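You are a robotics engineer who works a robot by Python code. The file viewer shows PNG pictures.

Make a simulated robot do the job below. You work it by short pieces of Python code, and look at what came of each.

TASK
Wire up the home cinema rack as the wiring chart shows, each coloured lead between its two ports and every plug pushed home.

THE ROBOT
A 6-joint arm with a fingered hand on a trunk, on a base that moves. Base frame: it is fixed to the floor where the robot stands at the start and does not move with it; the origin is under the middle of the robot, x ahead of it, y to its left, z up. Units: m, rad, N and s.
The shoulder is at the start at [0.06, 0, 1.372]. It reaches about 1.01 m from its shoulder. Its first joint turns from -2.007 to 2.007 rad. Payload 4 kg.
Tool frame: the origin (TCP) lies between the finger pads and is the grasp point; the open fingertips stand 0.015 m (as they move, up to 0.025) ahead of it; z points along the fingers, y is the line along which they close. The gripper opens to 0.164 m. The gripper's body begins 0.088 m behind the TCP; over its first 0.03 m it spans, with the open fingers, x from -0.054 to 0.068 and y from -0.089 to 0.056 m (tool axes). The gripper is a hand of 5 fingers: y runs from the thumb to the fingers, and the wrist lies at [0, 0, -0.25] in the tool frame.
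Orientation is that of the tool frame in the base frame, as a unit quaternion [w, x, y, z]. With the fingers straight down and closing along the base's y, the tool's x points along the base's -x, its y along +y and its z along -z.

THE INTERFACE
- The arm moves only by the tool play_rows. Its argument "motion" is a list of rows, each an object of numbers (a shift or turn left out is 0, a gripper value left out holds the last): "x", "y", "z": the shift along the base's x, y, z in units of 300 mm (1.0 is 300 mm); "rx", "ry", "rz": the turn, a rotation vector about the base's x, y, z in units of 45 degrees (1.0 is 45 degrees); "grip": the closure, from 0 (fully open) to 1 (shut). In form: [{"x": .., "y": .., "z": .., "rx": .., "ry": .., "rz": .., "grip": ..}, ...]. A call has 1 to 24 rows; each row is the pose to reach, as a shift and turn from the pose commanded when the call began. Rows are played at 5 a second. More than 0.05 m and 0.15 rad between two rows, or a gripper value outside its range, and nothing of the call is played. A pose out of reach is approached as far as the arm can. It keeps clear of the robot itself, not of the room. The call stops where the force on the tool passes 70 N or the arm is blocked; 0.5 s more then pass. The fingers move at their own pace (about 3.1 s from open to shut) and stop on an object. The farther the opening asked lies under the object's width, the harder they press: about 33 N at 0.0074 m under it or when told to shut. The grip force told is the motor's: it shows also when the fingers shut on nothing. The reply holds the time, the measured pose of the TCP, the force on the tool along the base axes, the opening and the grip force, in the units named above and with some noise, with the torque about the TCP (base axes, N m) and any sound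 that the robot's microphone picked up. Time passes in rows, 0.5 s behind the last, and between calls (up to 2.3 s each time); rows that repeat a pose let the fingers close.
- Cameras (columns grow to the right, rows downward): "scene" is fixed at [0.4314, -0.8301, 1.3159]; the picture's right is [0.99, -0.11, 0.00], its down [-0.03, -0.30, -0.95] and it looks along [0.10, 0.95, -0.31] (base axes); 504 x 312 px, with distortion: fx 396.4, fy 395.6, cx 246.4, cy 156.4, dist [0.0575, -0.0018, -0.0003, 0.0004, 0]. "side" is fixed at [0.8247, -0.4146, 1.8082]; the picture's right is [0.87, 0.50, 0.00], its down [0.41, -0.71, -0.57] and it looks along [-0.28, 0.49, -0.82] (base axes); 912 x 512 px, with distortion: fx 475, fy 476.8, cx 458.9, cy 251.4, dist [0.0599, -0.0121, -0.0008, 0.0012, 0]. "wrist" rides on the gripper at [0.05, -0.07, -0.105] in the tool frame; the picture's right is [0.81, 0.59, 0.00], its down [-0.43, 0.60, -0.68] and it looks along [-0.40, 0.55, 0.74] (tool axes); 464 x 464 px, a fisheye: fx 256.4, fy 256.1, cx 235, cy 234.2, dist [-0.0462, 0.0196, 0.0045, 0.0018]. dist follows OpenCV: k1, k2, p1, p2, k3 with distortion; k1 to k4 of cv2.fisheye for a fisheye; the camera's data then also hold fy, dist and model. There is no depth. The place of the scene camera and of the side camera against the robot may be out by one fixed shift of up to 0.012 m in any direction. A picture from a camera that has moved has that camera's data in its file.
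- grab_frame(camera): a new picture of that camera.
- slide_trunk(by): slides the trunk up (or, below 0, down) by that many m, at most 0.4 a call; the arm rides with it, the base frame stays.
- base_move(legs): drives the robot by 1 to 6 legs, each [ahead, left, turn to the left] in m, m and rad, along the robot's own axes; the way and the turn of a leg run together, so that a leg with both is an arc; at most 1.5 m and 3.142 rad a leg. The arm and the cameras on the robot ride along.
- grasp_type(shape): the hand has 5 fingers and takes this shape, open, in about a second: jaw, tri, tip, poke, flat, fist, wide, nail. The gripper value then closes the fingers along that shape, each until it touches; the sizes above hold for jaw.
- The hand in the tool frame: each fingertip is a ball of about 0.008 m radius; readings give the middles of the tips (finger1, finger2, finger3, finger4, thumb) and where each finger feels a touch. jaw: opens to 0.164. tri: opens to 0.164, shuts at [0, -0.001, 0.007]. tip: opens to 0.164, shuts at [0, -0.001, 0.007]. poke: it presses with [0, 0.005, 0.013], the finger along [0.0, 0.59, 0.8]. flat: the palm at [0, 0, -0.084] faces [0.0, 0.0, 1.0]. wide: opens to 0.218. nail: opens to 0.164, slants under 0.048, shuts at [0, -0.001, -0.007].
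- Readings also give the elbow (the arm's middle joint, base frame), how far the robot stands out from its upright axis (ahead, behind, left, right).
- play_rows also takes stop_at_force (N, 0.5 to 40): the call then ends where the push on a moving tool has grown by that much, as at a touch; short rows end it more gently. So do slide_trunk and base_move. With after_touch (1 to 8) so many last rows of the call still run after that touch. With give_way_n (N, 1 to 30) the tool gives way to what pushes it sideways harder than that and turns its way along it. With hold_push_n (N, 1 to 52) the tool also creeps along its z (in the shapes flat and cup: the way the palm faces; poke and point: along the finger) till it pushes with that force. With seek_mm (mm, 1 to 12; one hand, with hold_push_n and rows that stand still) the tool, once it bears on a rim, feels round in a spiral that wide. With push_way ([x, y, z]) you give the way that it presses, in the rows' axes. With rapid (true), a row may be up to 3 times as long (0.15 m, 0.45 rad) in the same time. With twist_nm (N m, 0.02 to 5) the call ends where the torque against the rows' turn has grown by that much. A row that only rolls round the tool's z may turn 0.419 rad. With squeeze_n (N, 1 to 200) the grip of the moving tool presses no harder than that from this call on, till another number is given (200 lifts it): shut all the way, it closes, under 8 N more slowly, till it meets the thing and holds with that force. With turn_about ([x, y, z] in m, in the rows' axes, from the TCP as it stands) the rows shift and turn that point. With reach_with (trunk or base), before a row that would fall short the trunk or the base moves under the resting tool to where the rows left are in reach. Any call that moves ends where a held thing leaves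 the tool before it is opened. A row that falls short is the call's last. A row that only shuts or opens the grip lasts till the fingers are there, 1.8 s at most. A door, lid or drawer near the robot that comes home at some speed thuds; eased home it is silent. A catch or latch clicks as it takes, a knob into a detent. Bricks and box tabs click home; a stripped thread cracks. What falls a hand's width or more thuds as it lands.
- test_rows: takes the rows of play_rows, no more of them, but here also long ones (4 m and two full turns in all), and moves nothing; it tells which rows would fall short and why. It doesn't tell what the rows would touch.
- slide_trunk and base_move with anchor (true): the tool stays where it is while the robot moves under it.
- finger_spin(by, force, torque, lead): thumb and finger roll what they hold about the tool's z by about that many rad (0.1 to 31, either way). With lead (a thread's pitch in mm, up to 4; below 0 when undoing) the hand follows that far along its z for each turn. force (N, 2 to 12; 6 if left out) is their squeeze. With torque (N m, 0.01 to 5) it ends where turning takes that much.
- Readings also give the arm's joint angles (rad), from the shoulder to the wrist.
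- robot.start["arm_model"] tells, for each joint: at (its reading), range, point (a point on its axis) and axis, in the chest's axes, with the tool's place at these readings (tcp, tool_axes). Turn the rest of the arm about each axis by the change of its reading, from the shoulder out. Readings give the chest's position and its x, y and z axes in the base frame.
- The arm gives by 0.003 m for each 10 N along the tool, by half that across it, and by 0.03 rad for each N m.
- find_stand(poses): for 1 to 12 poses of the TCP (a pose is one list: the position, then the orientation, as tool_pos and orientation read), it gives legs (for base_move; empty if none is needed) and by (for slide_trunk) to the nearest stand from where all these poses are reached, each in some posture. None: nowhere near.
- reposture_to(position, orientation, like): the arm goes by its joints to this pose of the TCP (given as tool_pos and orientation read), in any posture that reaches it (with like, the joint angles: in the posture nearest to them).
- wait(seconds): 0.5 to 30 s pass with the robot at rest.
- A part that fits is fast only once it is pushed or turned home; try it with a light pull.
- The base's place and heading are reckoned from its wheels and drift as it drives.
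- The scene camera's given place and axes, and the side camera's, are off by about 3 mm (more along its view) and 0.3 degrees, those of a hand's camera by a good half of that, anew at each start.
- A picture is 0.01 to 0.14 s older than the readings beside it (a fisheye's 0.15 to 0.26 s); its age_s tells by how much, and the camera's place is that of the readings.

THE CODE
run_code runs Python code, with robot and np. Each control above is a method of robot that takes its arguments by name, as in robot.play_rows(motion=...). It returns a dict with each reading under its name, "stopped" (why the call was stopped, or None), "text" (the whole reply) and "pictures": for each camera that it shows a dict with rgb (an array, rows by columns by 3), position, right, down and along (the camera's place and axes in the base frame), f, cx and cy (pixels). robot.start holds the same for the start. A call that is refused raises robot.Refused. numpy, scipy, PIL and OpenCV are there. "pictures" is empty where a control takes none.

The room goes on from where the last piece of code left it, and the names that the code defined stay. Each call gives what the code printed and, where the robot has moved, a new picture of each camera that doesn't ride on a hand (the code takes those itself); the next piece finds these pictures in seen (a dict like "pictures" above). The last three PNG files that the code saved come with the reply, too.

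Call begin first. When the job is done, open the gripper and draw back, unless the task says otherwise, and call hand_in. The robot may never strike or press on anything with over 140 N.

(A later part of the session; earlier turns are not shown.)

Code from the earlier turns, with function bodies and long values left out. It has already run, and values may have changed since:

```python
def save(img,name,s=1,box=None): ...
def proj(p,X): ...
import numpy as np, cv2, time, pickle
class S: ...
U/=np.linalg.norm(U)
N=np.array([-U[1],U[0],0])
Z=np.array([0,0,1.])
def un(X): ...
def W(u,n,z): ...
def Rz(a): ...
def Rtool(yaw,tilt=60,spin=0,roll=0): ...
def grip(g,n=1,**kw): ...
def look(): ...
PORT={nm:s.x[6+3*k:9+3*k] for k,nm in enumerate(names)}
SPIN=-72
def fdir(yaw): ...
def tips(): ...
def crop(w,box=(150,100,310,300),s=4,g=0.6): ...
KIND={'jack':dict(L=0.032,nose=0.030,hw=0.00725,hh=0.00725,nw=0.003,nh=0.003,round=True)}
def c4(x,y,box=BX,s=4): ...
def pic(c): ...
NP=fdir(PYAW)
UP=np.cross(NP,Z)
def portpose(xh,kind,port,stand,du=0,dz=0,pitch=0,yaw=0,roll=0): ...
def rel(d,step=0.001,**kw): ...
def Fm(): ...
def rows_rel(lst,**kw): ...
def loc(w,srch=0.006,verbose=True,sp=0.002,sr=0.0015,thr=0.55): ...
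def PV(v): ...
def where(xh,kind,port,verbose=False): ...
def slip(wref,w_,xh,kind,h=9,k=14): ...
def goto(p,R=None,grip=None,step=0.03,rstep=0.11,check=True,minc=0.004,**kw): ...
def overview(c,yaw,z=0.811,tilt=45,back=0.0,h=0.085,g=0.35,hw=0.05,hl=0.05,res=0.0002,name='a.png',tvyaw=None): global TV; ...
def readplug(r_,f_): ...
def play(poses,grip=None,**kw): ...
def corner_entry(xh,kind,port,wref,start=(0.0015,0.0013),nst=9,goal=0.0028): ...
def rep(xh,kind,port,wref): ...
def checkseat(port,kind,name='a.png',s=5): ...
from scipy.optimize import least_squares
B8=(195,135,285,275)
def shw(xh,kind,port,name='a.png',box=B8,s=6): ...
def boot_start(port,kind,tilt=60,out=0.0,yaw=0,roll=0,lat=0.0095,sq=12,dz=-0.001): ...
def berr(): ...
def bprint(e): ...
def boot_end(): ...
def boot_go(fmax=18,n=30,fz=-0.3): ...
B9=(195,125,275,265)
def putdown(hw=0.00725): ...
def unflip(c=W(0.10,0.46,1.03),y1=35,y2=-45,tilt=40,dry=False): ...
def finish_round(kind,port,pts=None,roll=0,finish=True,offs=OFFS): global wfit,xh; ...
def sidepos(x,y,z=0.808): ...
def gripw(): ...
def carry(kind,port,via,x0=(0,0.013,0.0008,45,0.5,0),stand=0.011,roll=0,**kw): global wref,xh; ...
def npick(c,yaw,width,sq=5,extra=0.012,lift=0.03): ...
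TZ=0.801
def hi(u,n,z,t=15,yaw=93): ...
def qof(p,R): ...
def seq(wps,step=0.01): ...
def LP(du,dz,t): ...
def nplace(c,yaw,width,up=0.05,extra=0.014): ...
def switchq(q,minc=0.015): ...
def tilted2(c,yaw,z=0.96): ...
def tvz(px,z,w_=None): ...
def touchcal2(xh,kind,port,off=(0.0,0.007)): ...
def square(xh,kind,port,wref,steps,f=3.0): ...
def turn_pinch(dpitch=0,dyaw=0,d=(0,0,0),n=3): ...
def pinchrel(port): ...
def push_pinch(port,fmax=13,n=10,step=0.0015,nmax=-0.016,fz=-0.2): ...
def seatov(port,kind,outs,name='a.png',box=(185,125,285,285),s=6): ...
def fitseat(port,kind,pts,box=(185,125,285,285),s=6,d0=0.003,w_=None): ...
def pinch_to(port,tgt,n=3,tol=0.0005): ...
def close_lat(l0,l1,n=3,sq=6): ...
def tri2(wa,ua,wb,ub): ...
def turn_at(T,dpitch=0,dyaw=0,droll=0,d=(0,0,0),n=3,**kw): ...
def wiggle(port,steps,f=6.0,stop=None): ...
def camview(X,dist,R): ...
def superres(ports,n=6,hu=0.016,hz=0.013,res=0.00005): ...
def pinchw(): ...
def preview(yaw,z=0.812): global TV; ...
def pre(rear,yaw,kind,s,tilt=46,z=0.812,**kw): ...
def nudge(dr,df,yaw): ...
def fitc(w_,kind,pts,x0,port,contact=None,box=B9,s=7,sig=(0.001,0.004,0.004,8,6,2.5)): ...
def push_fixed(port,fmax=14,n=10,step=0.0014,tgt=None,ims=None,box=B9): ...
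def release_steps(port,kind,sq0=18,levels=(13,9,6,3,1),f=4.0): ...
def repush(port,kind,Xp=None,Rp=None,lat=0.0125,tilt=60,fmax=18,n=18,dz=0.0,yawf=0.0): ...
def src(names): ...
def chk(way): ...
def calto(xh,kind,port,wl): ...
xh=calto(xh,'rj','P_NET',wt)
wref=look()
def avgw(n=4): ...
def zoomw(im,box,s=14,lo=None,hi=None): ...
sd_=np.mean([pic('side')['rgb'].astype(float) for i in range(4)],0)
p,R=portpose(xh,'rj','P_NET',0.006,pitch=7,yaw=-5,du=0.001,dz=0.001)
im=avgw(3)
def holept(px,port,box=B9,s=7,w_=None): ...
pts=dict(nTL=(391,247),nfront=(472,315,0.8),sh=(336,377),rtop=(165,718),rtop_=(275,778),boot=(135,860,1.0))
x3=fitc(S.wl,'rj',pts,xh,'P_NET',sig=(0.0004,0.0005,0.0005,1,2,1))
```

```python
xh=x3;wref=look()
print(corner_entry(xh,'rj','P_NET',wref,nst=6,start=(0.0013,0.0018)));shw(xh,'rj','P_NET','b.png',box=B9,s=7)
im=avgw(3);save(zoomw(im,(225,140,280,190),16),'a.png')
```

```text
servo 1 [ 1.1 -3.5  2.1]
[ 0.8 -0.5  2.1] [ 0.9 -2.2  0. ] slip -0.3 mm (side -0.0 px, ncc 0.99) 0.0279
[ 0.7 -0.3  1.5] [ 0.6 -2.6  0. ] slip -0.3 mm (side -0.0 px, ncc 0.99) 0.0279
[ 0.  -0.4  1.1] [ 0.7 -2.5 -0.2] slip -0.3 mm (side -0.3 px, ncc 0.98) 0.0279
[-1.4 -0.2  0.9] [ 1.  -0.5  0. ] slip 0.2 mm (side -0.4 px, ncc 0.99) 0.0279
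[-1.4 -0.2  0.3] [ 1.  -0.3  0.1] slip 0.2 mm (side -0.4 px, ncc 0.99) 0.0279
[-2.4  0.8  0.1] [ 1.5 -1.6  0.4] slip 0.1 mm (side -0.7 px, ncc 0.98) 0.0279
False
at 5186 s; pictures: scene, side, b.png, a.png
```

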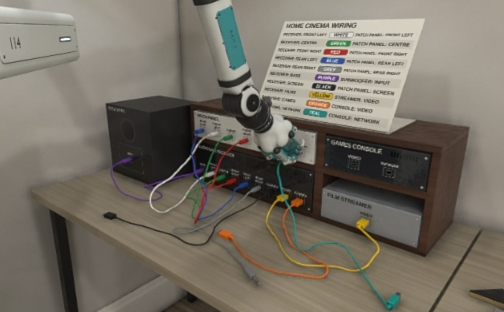

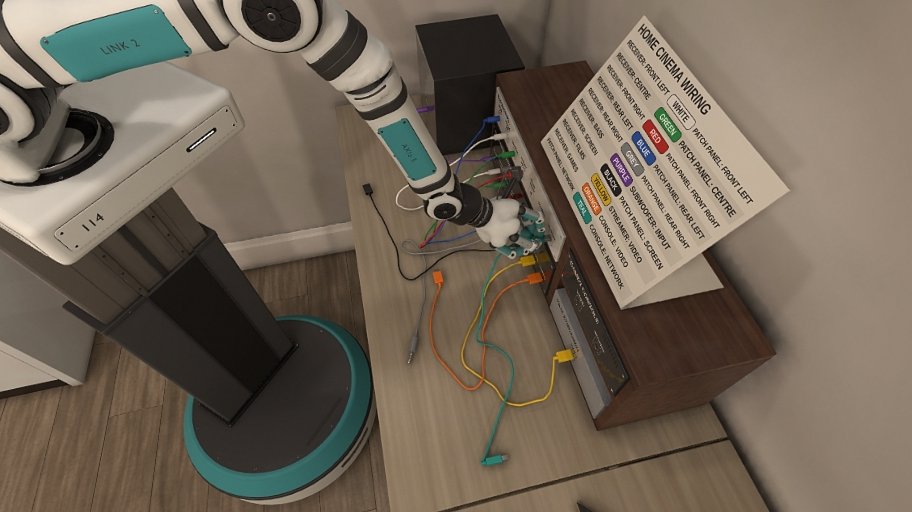

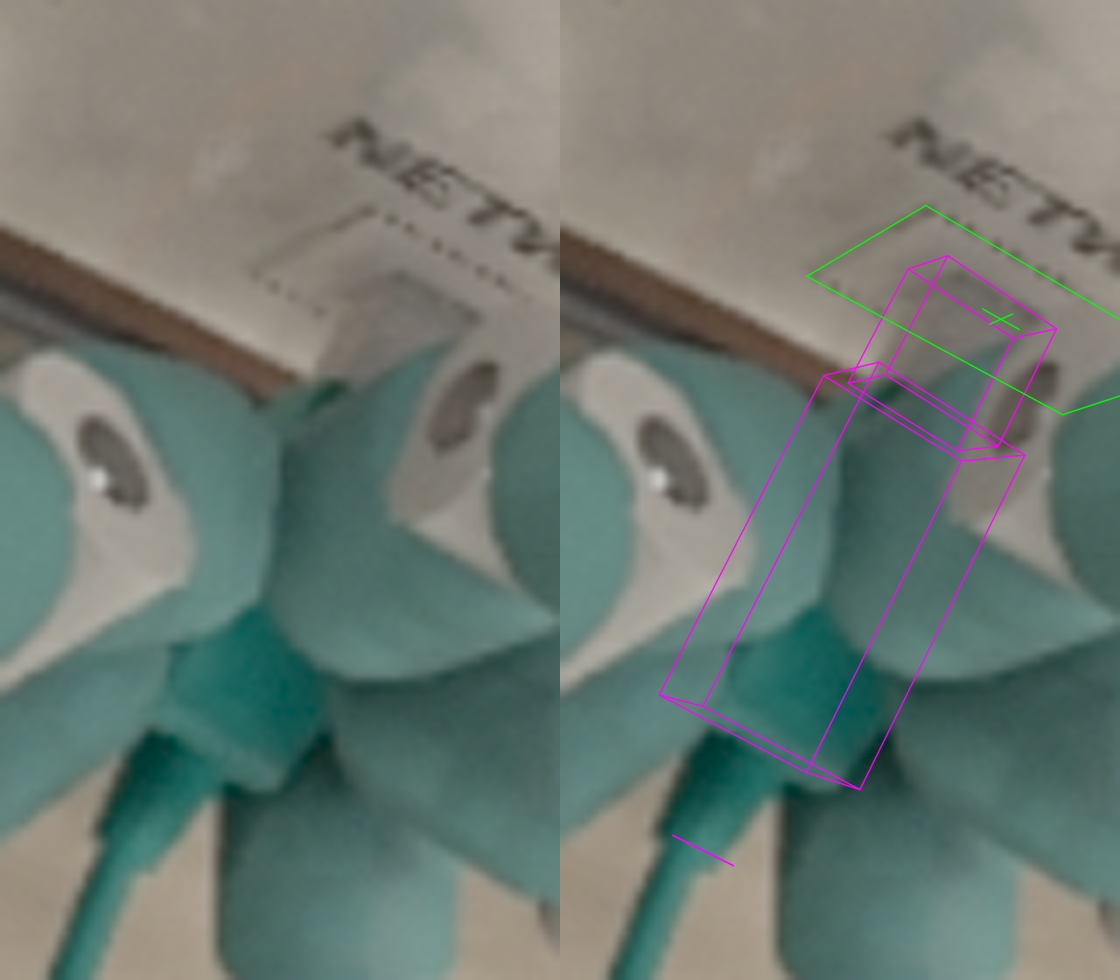

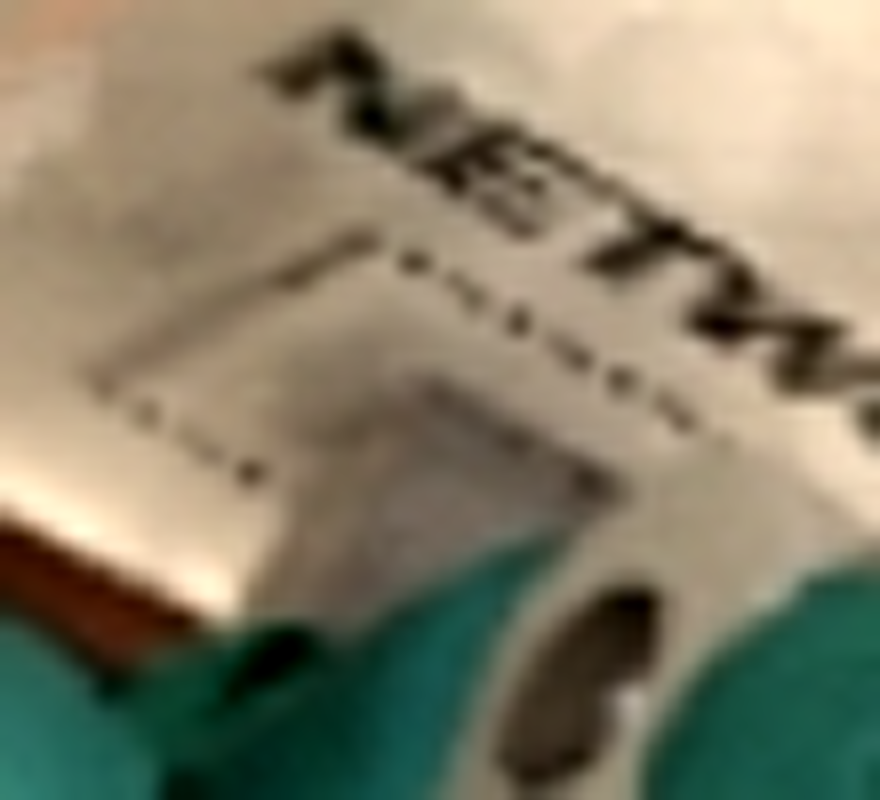

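```python
square(xh,'rj','P_NET',wref,[(2,-1.5),(2,-1.5),(1,-1.5),(0,-1),(0,0)],f=4);shw(xh,'rj','P_NET','b.png',box=B9,s=7);tips()
```

```text
[-1.5  2.6  0.3] F [ 1.  -1.3 -0.4] yaw -3.0 pitch 6.8 slip 0.1 mm (side -0.7 px, ncc 0.96) 0.0278
[-1.4  4.1  1. ] F [ 0.7 -3.1  0.1] yaw -0.7 pitch 5.3 slip -0.4 mm (side -0.8 px, ncc 0.92) 0.0278
[-1.4  4.6  0.8] F [ 0.7 -4.7  0.3] yaw 0.1 pitch 4.0 slip -0.6 mm (side -0.9 px, ncc 0.92) 0.0278
[-1.3  5.1  0.1] F [ 0.7 -2.8 -0.2] yaw 0.0 pitch 2.9 slip -0.5 mm (side -0.7 px, ncc 0.91) 0.0278
[-0.8  5.1  0.5] F [ 0.2 -2.4  0.2] yaw -0.0 pitch 2.9 slip -0.5 mm (side -0.4 px, ncc 0.92) 0.0278
 t 5197.1 tips [[-1, -10, 1], [10, -2, 1], [13, 11, 4], [-13, 11, 4], [-13, -5, 3]] op 0.0278 gf 9.0 touch [None, None, [9, 10, 4], [-8, 10, 4], None]
at 5197 s; pictures: scene, side, b.png
```

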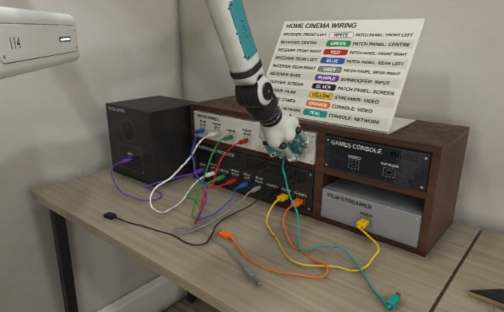

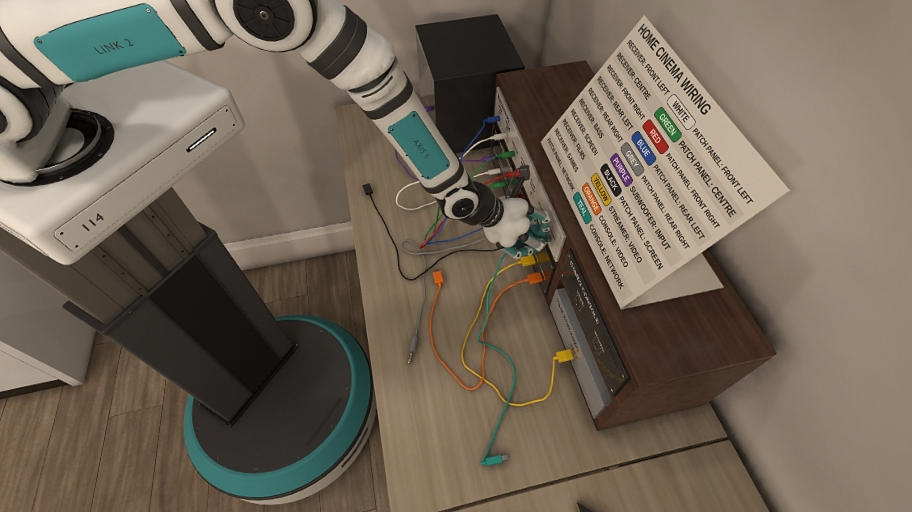

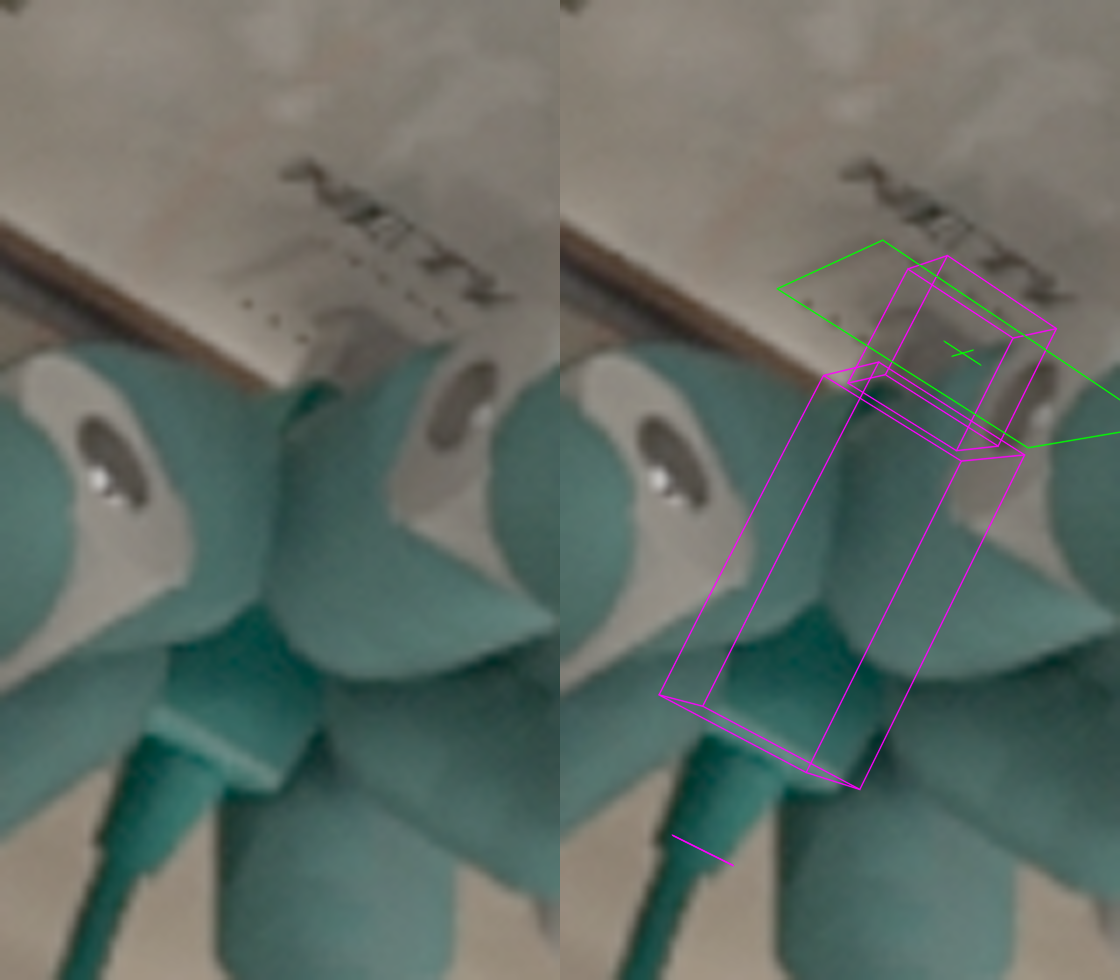

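```python
sn=push_fixed('P_NET',fmax=9,n=9);print(sn,S.r.get('heard'));rep(xh,'rj','P_NET',wref);tips()
```

```text
pinch [ -2.8 -36.2   1.7] F [-0.  -2.5 -0.2] tilt 44.1 [2, 3] 0.0278
pinch [ -2.7 -35.2   1.5] F [ 0.2 -3.5  0.3] tilt 44.0 [2, 3] 0.0278
pinch [ -2.6 -34.2   1. ] F [ 0.4 -4.9  0.5] tilt 43.9 [2, 3] 0.0278
pinch [ -2.5 -33.9   1.8] F [-0.4 -5.7  0.1] tilt 43.8 [2, 3] 0.0278
pinch [ -2.7 -33.4   2. ] F [ 0.8 -7.3  0.3] tilt 43.8 [1, 2, 3] 0.0276
pinch [ -2.  -30.6   2.7] F [ 0.4 -3.8  0. ] tilt 43.9 [2, 3] 0.0276
pinch [ -1.6 -30.1   1.4] F [ 0.3 -6.6  1. ] tilt 43.9 [1, 2, 3] 0.0277
pinch [ -1.8 -29.    2. ] F [ 1.3 -6.6  0. ] tilt 43.9 [1, 2, 3] 0.0277
pinch [ -2.1 -28.2   1.7] F [ 1.3 -7.7  1.4] tilt 43.9 [0, 1, 2, 3] 0.0277
pinch [ -2.  -28.2   1.5] F [ 1.8 -8.2  0.7] tilt 43.9 [0, 1, 2, 3] 0.0277
False None
[-0.8 14.   0. ] F [ 1.5 -8.5  0.4] yaw -0.1 pitch 2.7 slip -6.4 mm (side -1.1 px, ncc 0.60) 0.0277
 t 5215.4 tips [[-1, -10, 1], [12, -2, 1], [13, 12, 3], [-12, 11, 3], [-13, -5, 3]] op 0.0277 gf 9.1 touch [[1, -36, -4], [8, -2, 6], [10, 10, 6], [-7, 10, 3], None]
at 5216 s; pictures: scene, side, a.png
```

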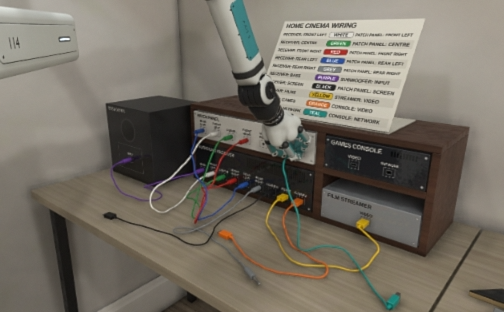

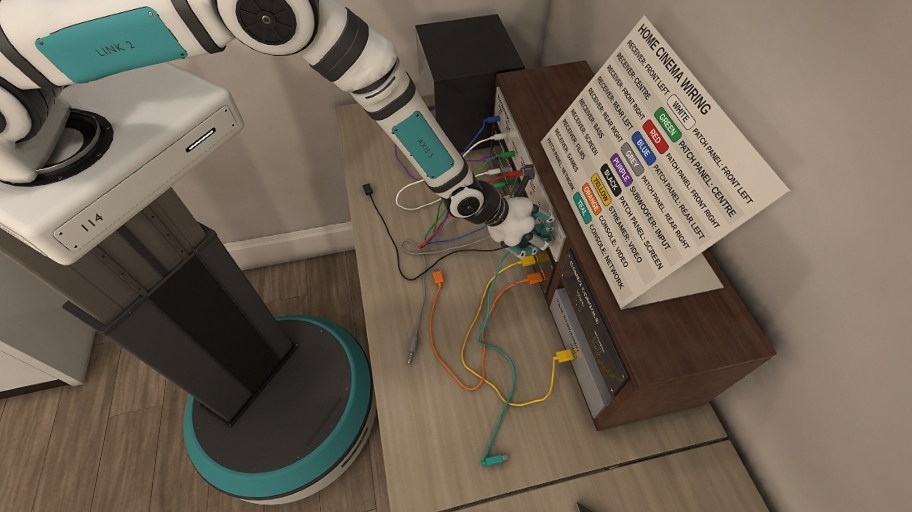

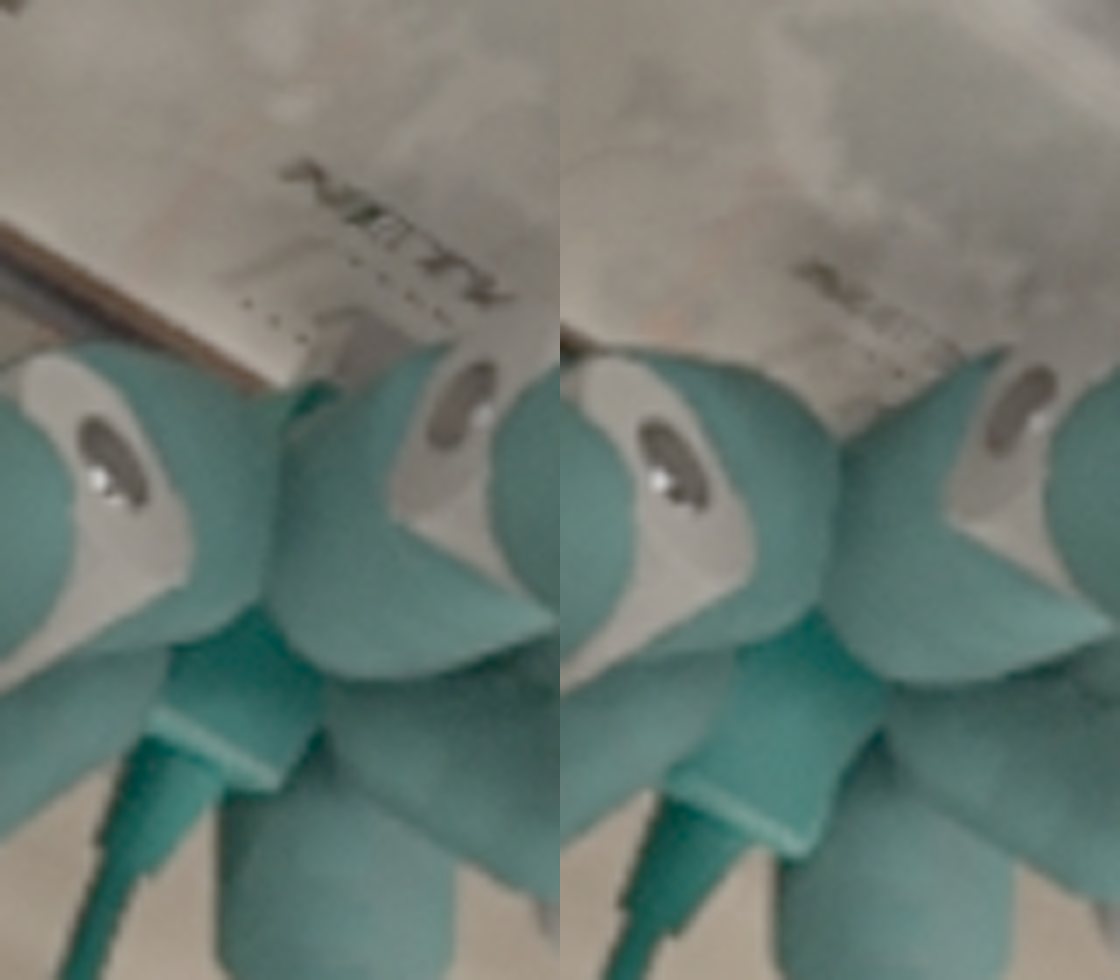

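```python
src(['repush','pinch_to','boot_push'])
rows_rel([(PV((0.0005,-0.002,0)),None)]*2);pinchrel('P_NET')
release_steps('P_NET','rj',sq0=9,f=2.0);checkseat('P_NET','rj',s=7)
```

```text
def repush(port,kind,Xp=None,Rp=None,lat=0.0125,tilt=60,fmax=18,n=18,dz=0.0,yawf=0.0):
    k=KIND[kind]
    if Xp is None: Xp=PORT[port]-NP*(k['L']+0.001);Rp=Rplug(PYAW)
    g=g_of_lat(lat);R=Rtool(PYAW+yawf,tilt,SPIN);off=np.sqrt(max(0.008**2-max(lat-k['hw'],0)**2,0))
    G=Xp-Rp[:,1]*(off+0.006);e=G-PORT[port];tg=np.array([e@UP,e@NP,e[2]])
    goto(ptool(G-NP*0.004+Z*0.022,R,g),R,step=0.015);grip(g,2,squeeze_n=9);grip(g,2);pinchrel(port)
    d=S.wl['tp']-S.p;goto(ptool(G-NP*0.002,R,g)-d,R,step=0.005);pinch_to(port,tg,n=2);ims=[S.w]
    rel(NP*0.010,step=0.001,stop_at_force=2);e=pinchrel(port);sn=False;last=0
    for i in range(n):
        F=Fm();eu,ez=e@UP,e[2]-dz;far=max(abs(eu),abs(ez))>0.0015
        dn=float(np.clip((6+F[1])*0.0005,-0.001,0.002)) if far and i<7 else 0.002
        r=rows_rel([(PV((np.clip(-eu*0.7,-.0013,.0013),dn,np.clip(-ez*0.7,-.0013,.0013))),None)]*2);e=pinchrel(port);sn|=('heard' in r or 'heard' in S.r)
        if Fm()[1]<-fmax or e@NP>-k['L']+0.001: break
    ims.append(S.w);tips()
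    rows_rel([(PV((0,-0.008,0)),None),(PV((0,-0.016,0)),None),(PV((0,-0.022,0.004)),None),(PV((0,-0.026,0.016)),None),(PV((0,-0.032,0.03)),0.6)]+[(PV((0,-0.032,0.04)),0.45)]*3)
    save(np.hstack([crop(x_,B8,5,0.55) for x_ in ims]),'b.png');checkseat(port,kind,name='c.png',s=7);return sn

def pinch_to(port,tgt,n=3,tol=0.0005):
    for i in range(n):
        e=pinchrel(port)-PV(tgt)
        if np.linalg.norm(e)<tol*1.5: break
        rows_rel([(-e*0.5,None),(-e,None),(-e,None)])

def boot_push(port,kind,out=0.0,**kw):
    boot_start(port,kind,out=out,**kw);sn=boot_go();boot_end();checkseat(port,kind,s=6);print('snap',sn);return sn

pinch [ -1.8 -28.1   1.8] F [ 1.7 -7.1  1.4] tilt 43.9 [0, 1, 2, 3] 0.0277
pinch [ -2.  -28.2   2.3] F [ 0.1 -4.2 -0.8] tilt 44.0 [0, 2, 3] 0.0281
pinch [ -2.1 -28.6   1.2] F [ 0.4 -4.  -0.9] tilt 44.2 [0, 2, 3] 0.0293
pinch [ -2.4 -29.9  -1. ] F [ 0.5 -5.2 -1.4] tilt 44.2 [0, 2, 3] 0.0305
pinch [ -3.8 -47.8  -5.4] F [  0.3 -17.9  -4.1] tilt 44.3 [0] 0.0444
at 5231 s; pictures: scene, side, a.png
```

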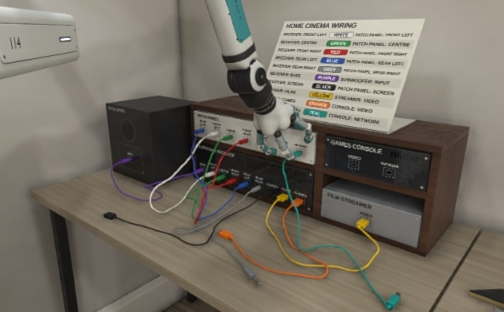

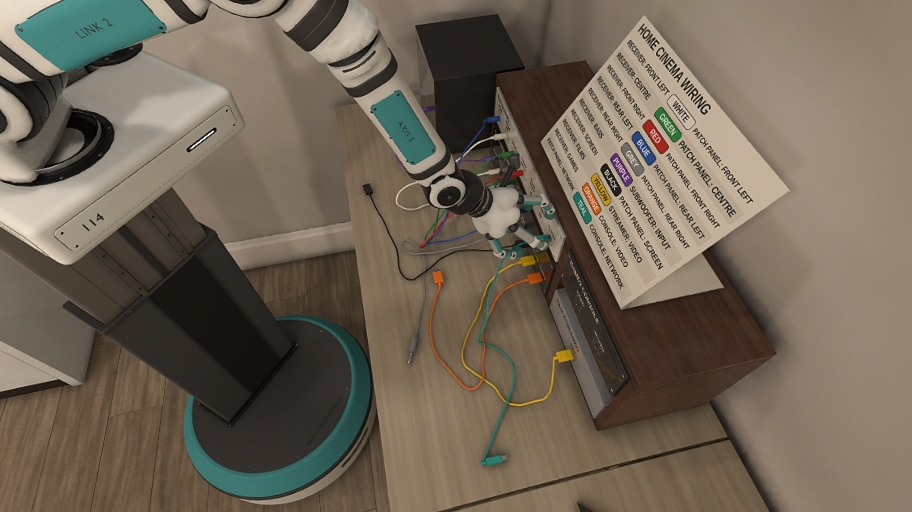

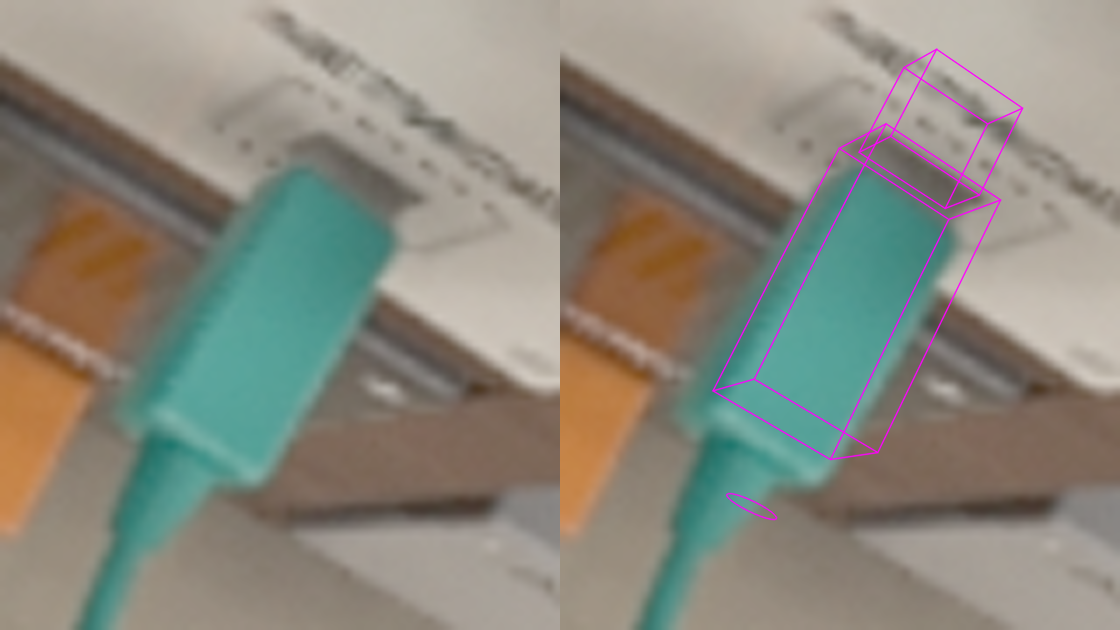

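```python
def seatbox(port,kind,w_=None):
    w_=w_ or S.wl;Xp=PORT[port]-NP*KIND[kind]['L'];c=np.round(proj(w_,Xp+NP*0.012)).astype(int);return (c[0]-40,c[1]-45,c[0]+40,c[1]+45)
S.wl=loc(S.w,verbose=False);bx=seatbox('P_NET','rj')
Xp,Rp=fitseat('P_NET','rj',dict(bTL=(300,162),bTR=(402,232),rTL=(155,412),rTR=(264,482),rBL=(120,420),boot=(133,540)),box=bx,s=7,d0=0.007)
print(np.round(un(Xp-PORT['P_NET'])*1000,1))
```

```text
depth 7.0(0.4) yaw -2.5 pitch 3.0(2.0) roll -0.6 [-0.5 -0.3] [-0.8 -1.2  2.7  1.8 -2.3 -0.1  1.4  2.1 -2.2 -0.9  2.4 -1.1]
[ -1.9 -35.7  -2.2]
at 5231 s; pictures: a.png
```

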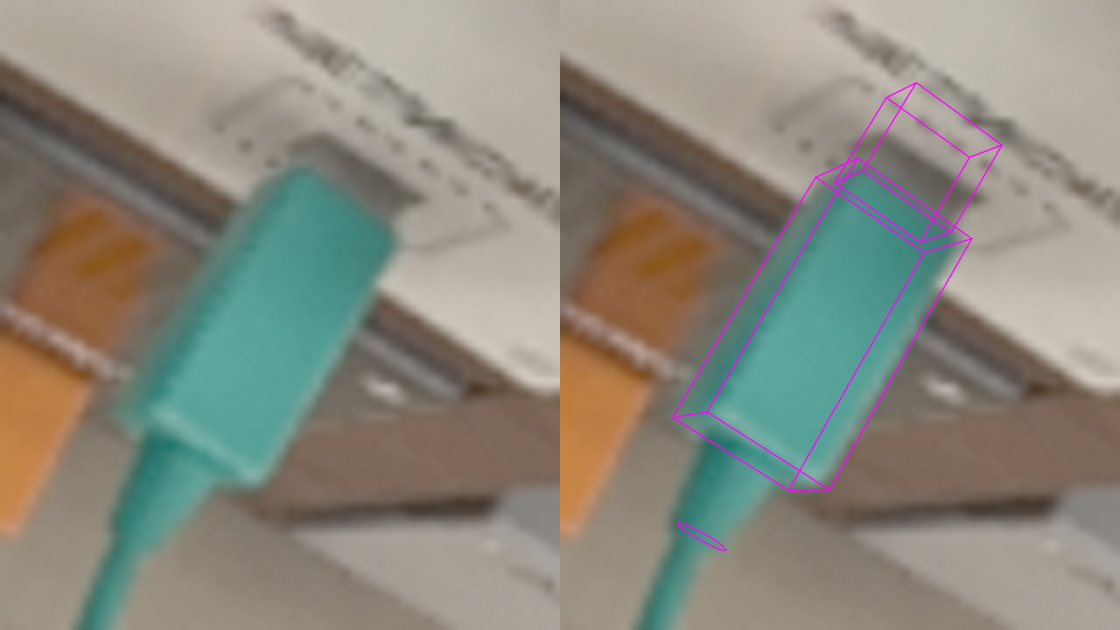

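```python
KIND['rj']['hw']=0.007
boot_start('P_NET','rj',out=0.005,dz=-0.0015);bprint(berr());wb0=S.w
sn=boot_go();print('snap',sn,S.r.get('heard'));save(np.hstack([crop(x_,B8,5,0.55) for x_ in (S.w0,wb0,S.w)]),'b.png');tips()
```

```text
[-1.5 -4.5  1.6] [ 2.3 -5.   2.7]
[-1.2 -4.5  1.6] [ 1.4 -6.9  2.5]
[-1.  -5.   1.6] [ 0.2 -9.   1.6]
[-1.8 -4.6  2.9] [  1.6 -11.4   1.4]
[-1.5 -4.2  3.1] [  0.2 -14.4   1.1]
SOUND heard snap
[-1.5 -0.4  4.4] [ 0.2 -9.5  0.4]
[-1.   0.1  3.4] [  0.6 -12.8   0.4]
[-1.   0.1  3.6] [  1.2 -15.6   1.6]
snap True None
 t 5252.5 tips [[3, -8, 12], [6, 2, 11], [6, 10, 7], [-11, 12, 8], [-5, -2, 8]] op 0.0 gf 4.9 touch [None, None, [6, 11, 16], [-9, 10, 15], None]
at 5253 s; pictures: scene, side, b.png
```

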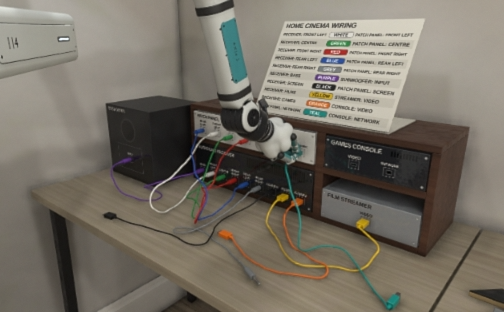

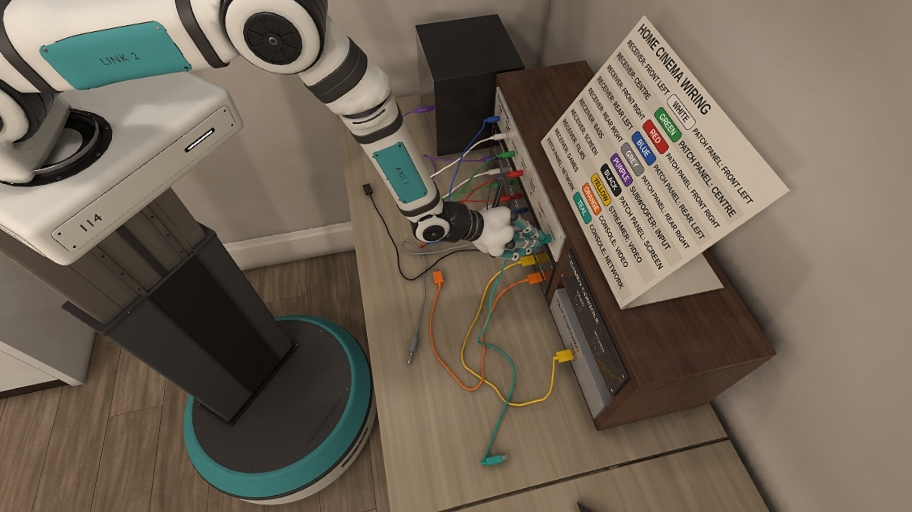

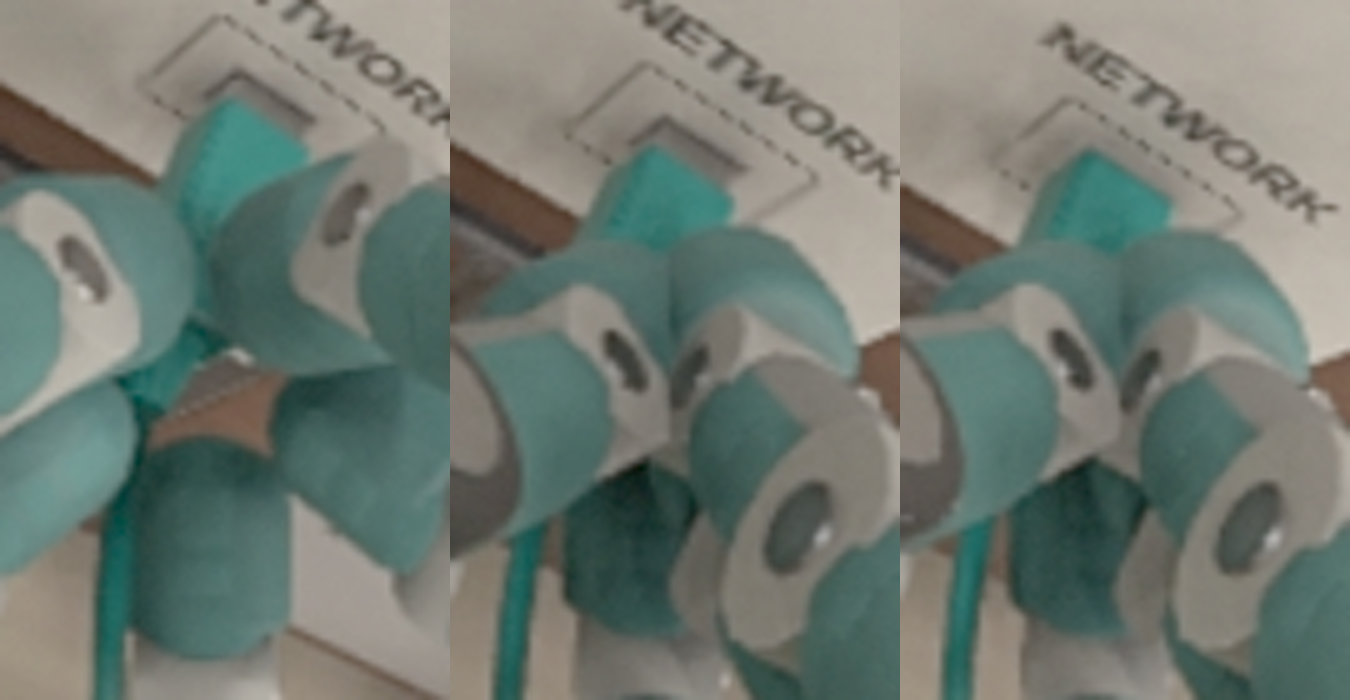

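```python
boot_end();checkseat('P_NET','rj',name='b.png',s=6)
goto(S.p-N*0.06+Z*0.01)
goto(W(0.55,0.42,1.0),Rtool(-20,45,SPIN))
cb=sidepos(494,460,0.81);print(un(cb))
w5=overview(cb,-10,z=0.813,hw=0.05,hl=0.05,res=0.00012);print(S.q)
```

```text
t 5252.5 tips [[3, -8, 12], [6, 2, 11], [6, 10, 7], [-11, 12, 8], [-5, -2, 8]] op 0.0 gf 4.9 touch [None, None, [6, 11, 16], [-9, 10, 15], None]
[0.6861 0.4293 0.81  ]
[ 0.098  1.515  0.     1.271 -1.026 -0.543  2.328]
at 5265 s; pictures: scene, side, b.png, a.png
```

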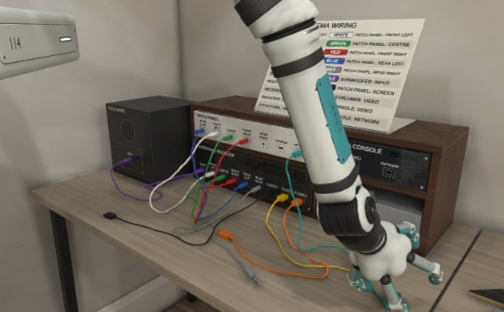

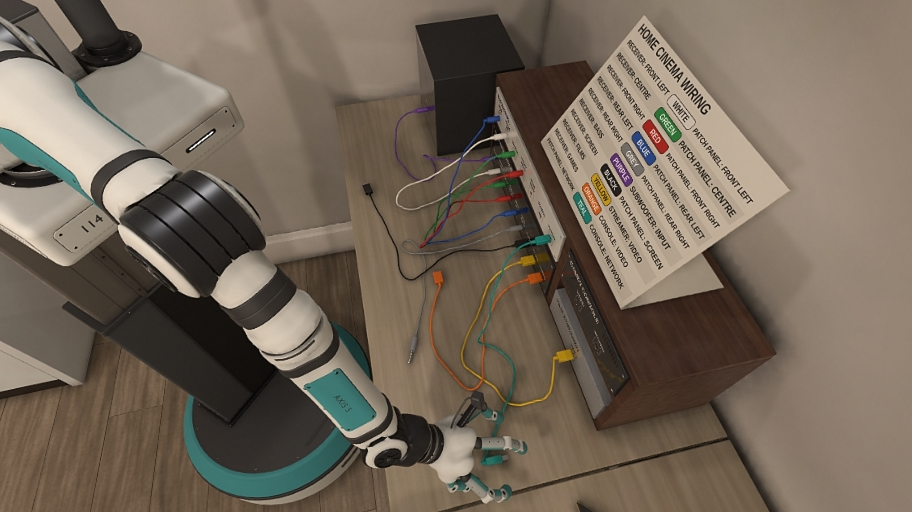

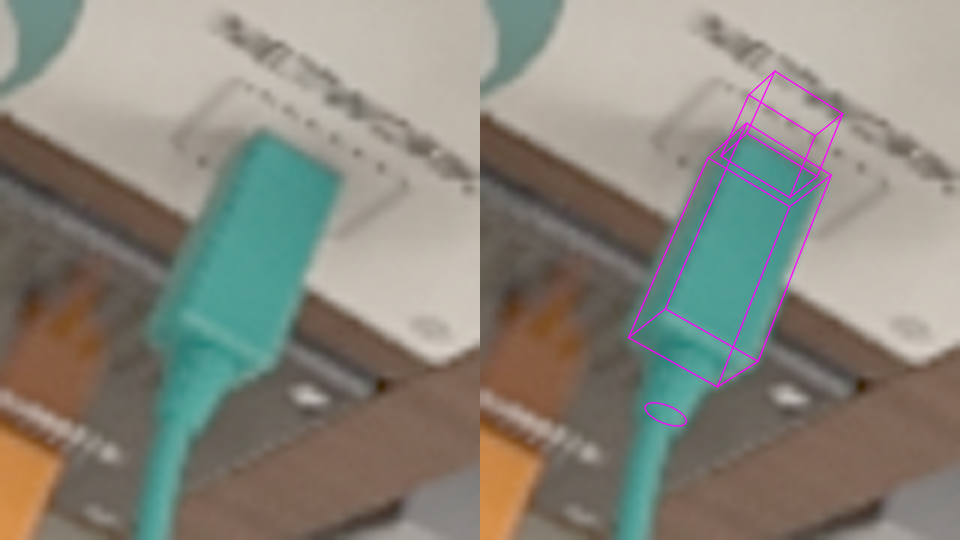

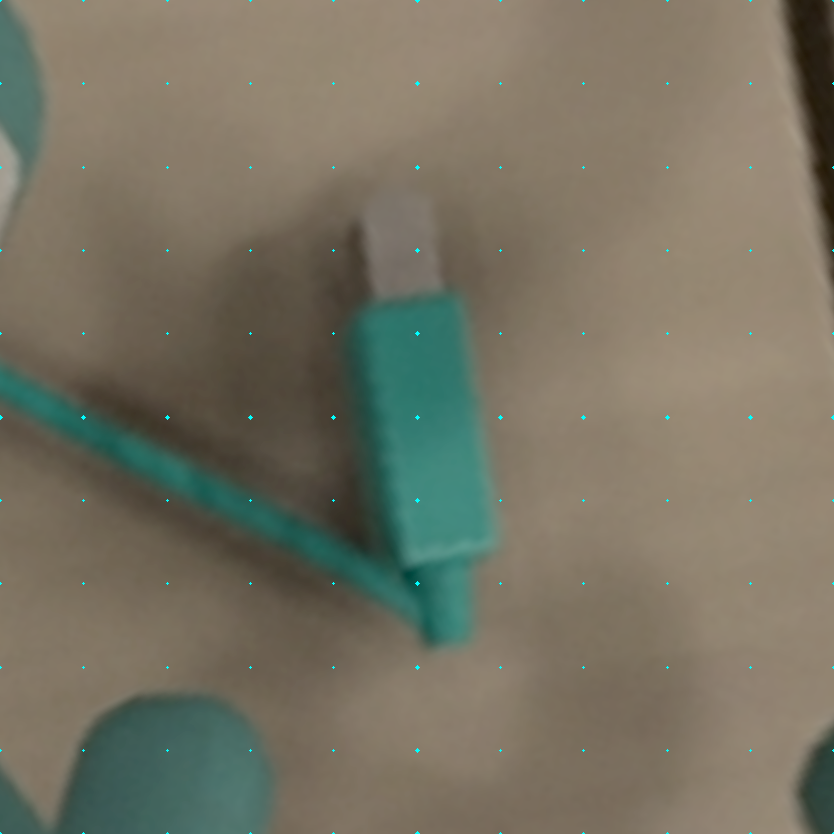

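```python
rb,yb=readplug((447,552),(414,298))
def tipover(c,yaw,sgn=1,fi=3,hw=0.006,g=0.45,tilt=42,far=0.010):
    f=fdir(yaw);rt=np.cross(f,Z)*sgn;R=Rtool(yaw,tilt,SPIN)
    grip(g,2,squeeze_n=6);grip(g,1);look();th=R@np.array(S.r['fingertips'][fi])
    piv=np.array([c[0],c[1],TZ])+rt*hw
    P_=piv+rt*(-0.027)+Z*0.008-th
    goto(P_+Z*0.03,R,step=0.015);look();e=S.p-(P_+Z*0.03);e[2]=0
    goto(P_+Z*0.012-e*0.7,R,step=0.004);look();e=S.p-P_;e[2]=0
    goto(P_-Z*0.004-e*0.7,R,step=0.0012,stop_at_force=1.3);look();print('touch',np.round(un(S.p-P_)*1000,1),np.round(Fm(),1));S.w0=S.w
    pts=[(0.001,0.002),(0.003,0.004),(0.005,0.0052),(0.007,0.006),(0.009,0.0072),(0.011,0.0085),(0.013,0.010),(0.016,0.0118),(0.019,0.0132),(0.022,0.0142),(0.025,0.0148),(0.028,0.015),(0.031,0.015),(0.031,0.015)]
    rows_rel([(rt*a+Z*b,None) for a,b in pts]);S.w1=look();print(np.round(Fm(),1));rel(Z*0.03,step=0.01);look()
    save(np.hstack([crop(x_,(130,100,340,370),2,0.7) for x_ in (S.w0,S.w1,S.w)]),'b.png')
tipover(rb+fdir(yb)*0.019,yb)
w5=overview(rb+fdir(yb)*0.015+U*0.012,-20,z=0.813,hw=0.05,hl=0.05,res=0.00012)
```

```text
rear [0.6868 0.4127 0.813 ] yaw -2.6 len 30.7
touch [ 0.3  0.3 -0.8] [ 0.1 -0.3  1.2]
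[ 0.  -0.1  0.2]
at 5282 s; pictures: scene, side, b.png, a.png
```

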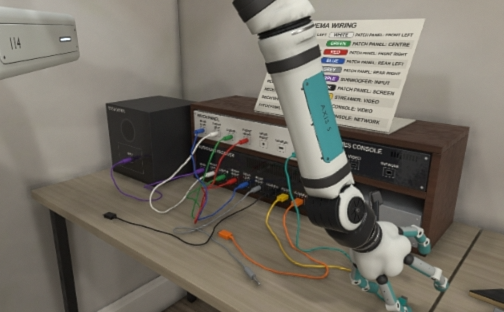

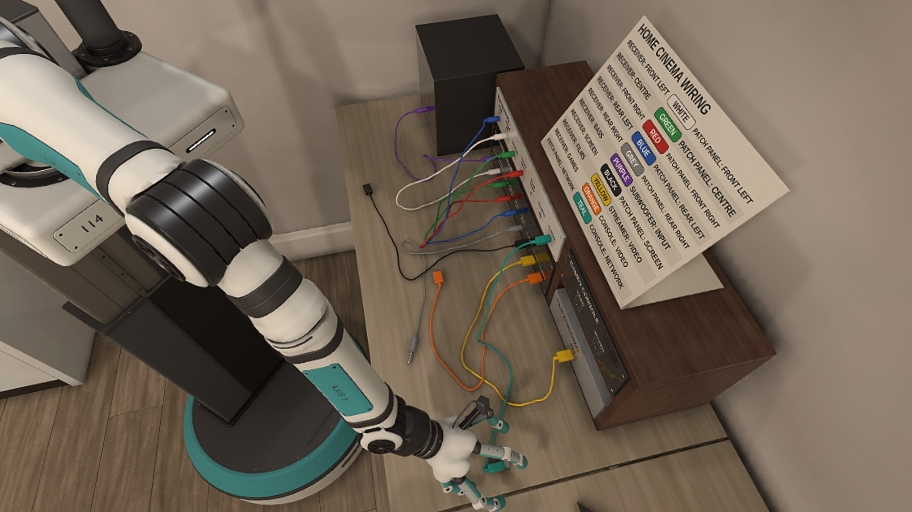

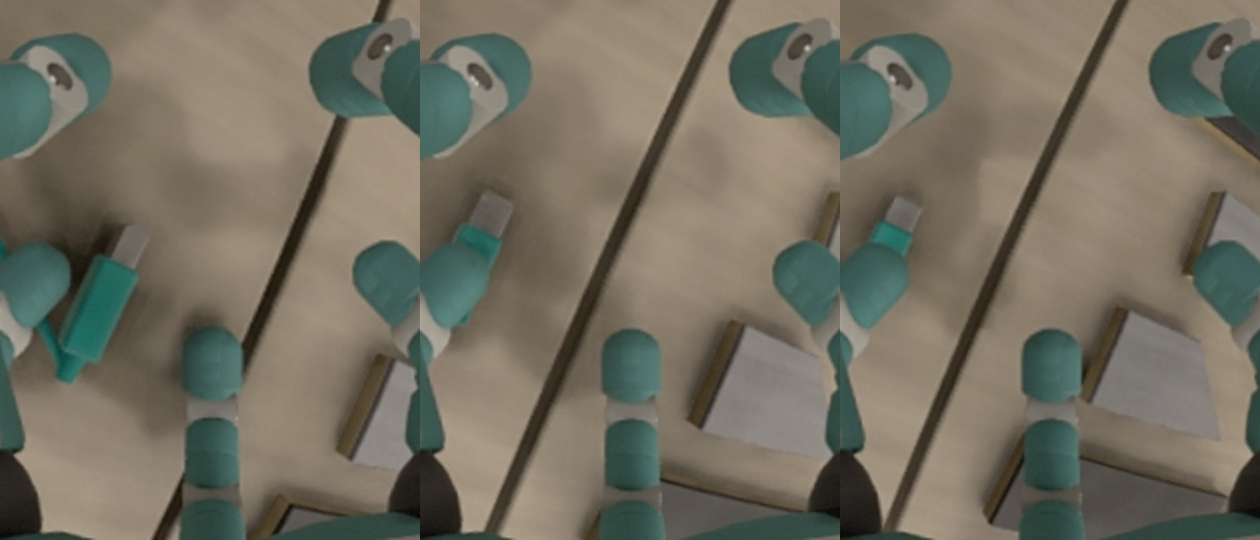

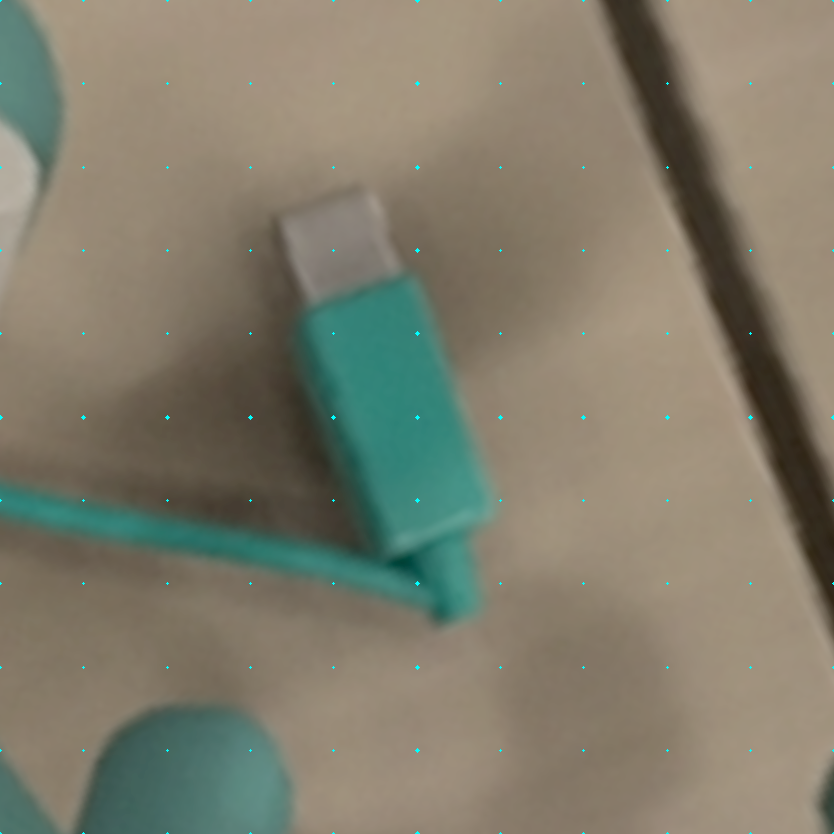

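```python
rb,yb=readplug((440,530),(360,293))
def swing(rear,yaw,kind,dyaw,s=0.022,shift=np.zeros(3)):
    pre(rear,yaw,kind,s,z=0.813,clear_=0.003);T=rear-fdir(yaw)*0.008;n=max(3,int(abs(dyaw)/4));p0=S.p+Z*0.0015;R0=S.R;poses=[(p0,R0)]
    for i in range(1,n+1):
        Q=Rz(np.radians(dyaw)*i/n);poses.append((T+Q@(p0-T)+shift*i/n,Q@R0))
    play(poses);print(np.round(Fm(),1));rel(Z*0.035,step=0.007)
swing(rb,yb,'rj',-48,shift=-N*0.012-U*0.012)
w5=overview(rb+fdir(yb-40)*0.015-N*0.01-U*0.01,-42,z=0.813,hw=0.05,hl=0.05,res=0.00012,name='b.png')
```

```text
rear [0.6975 0.4139 0.813 ] yaw -1.3 len 30.0
clr 0.1574 margin 0.35
touch err [-0. -0. -0.] False
pinch z 0.8094721400784218
[-0.2  0.7 -0.1]
at 5301 s; pictures: scene, side, a.png, b.png
```

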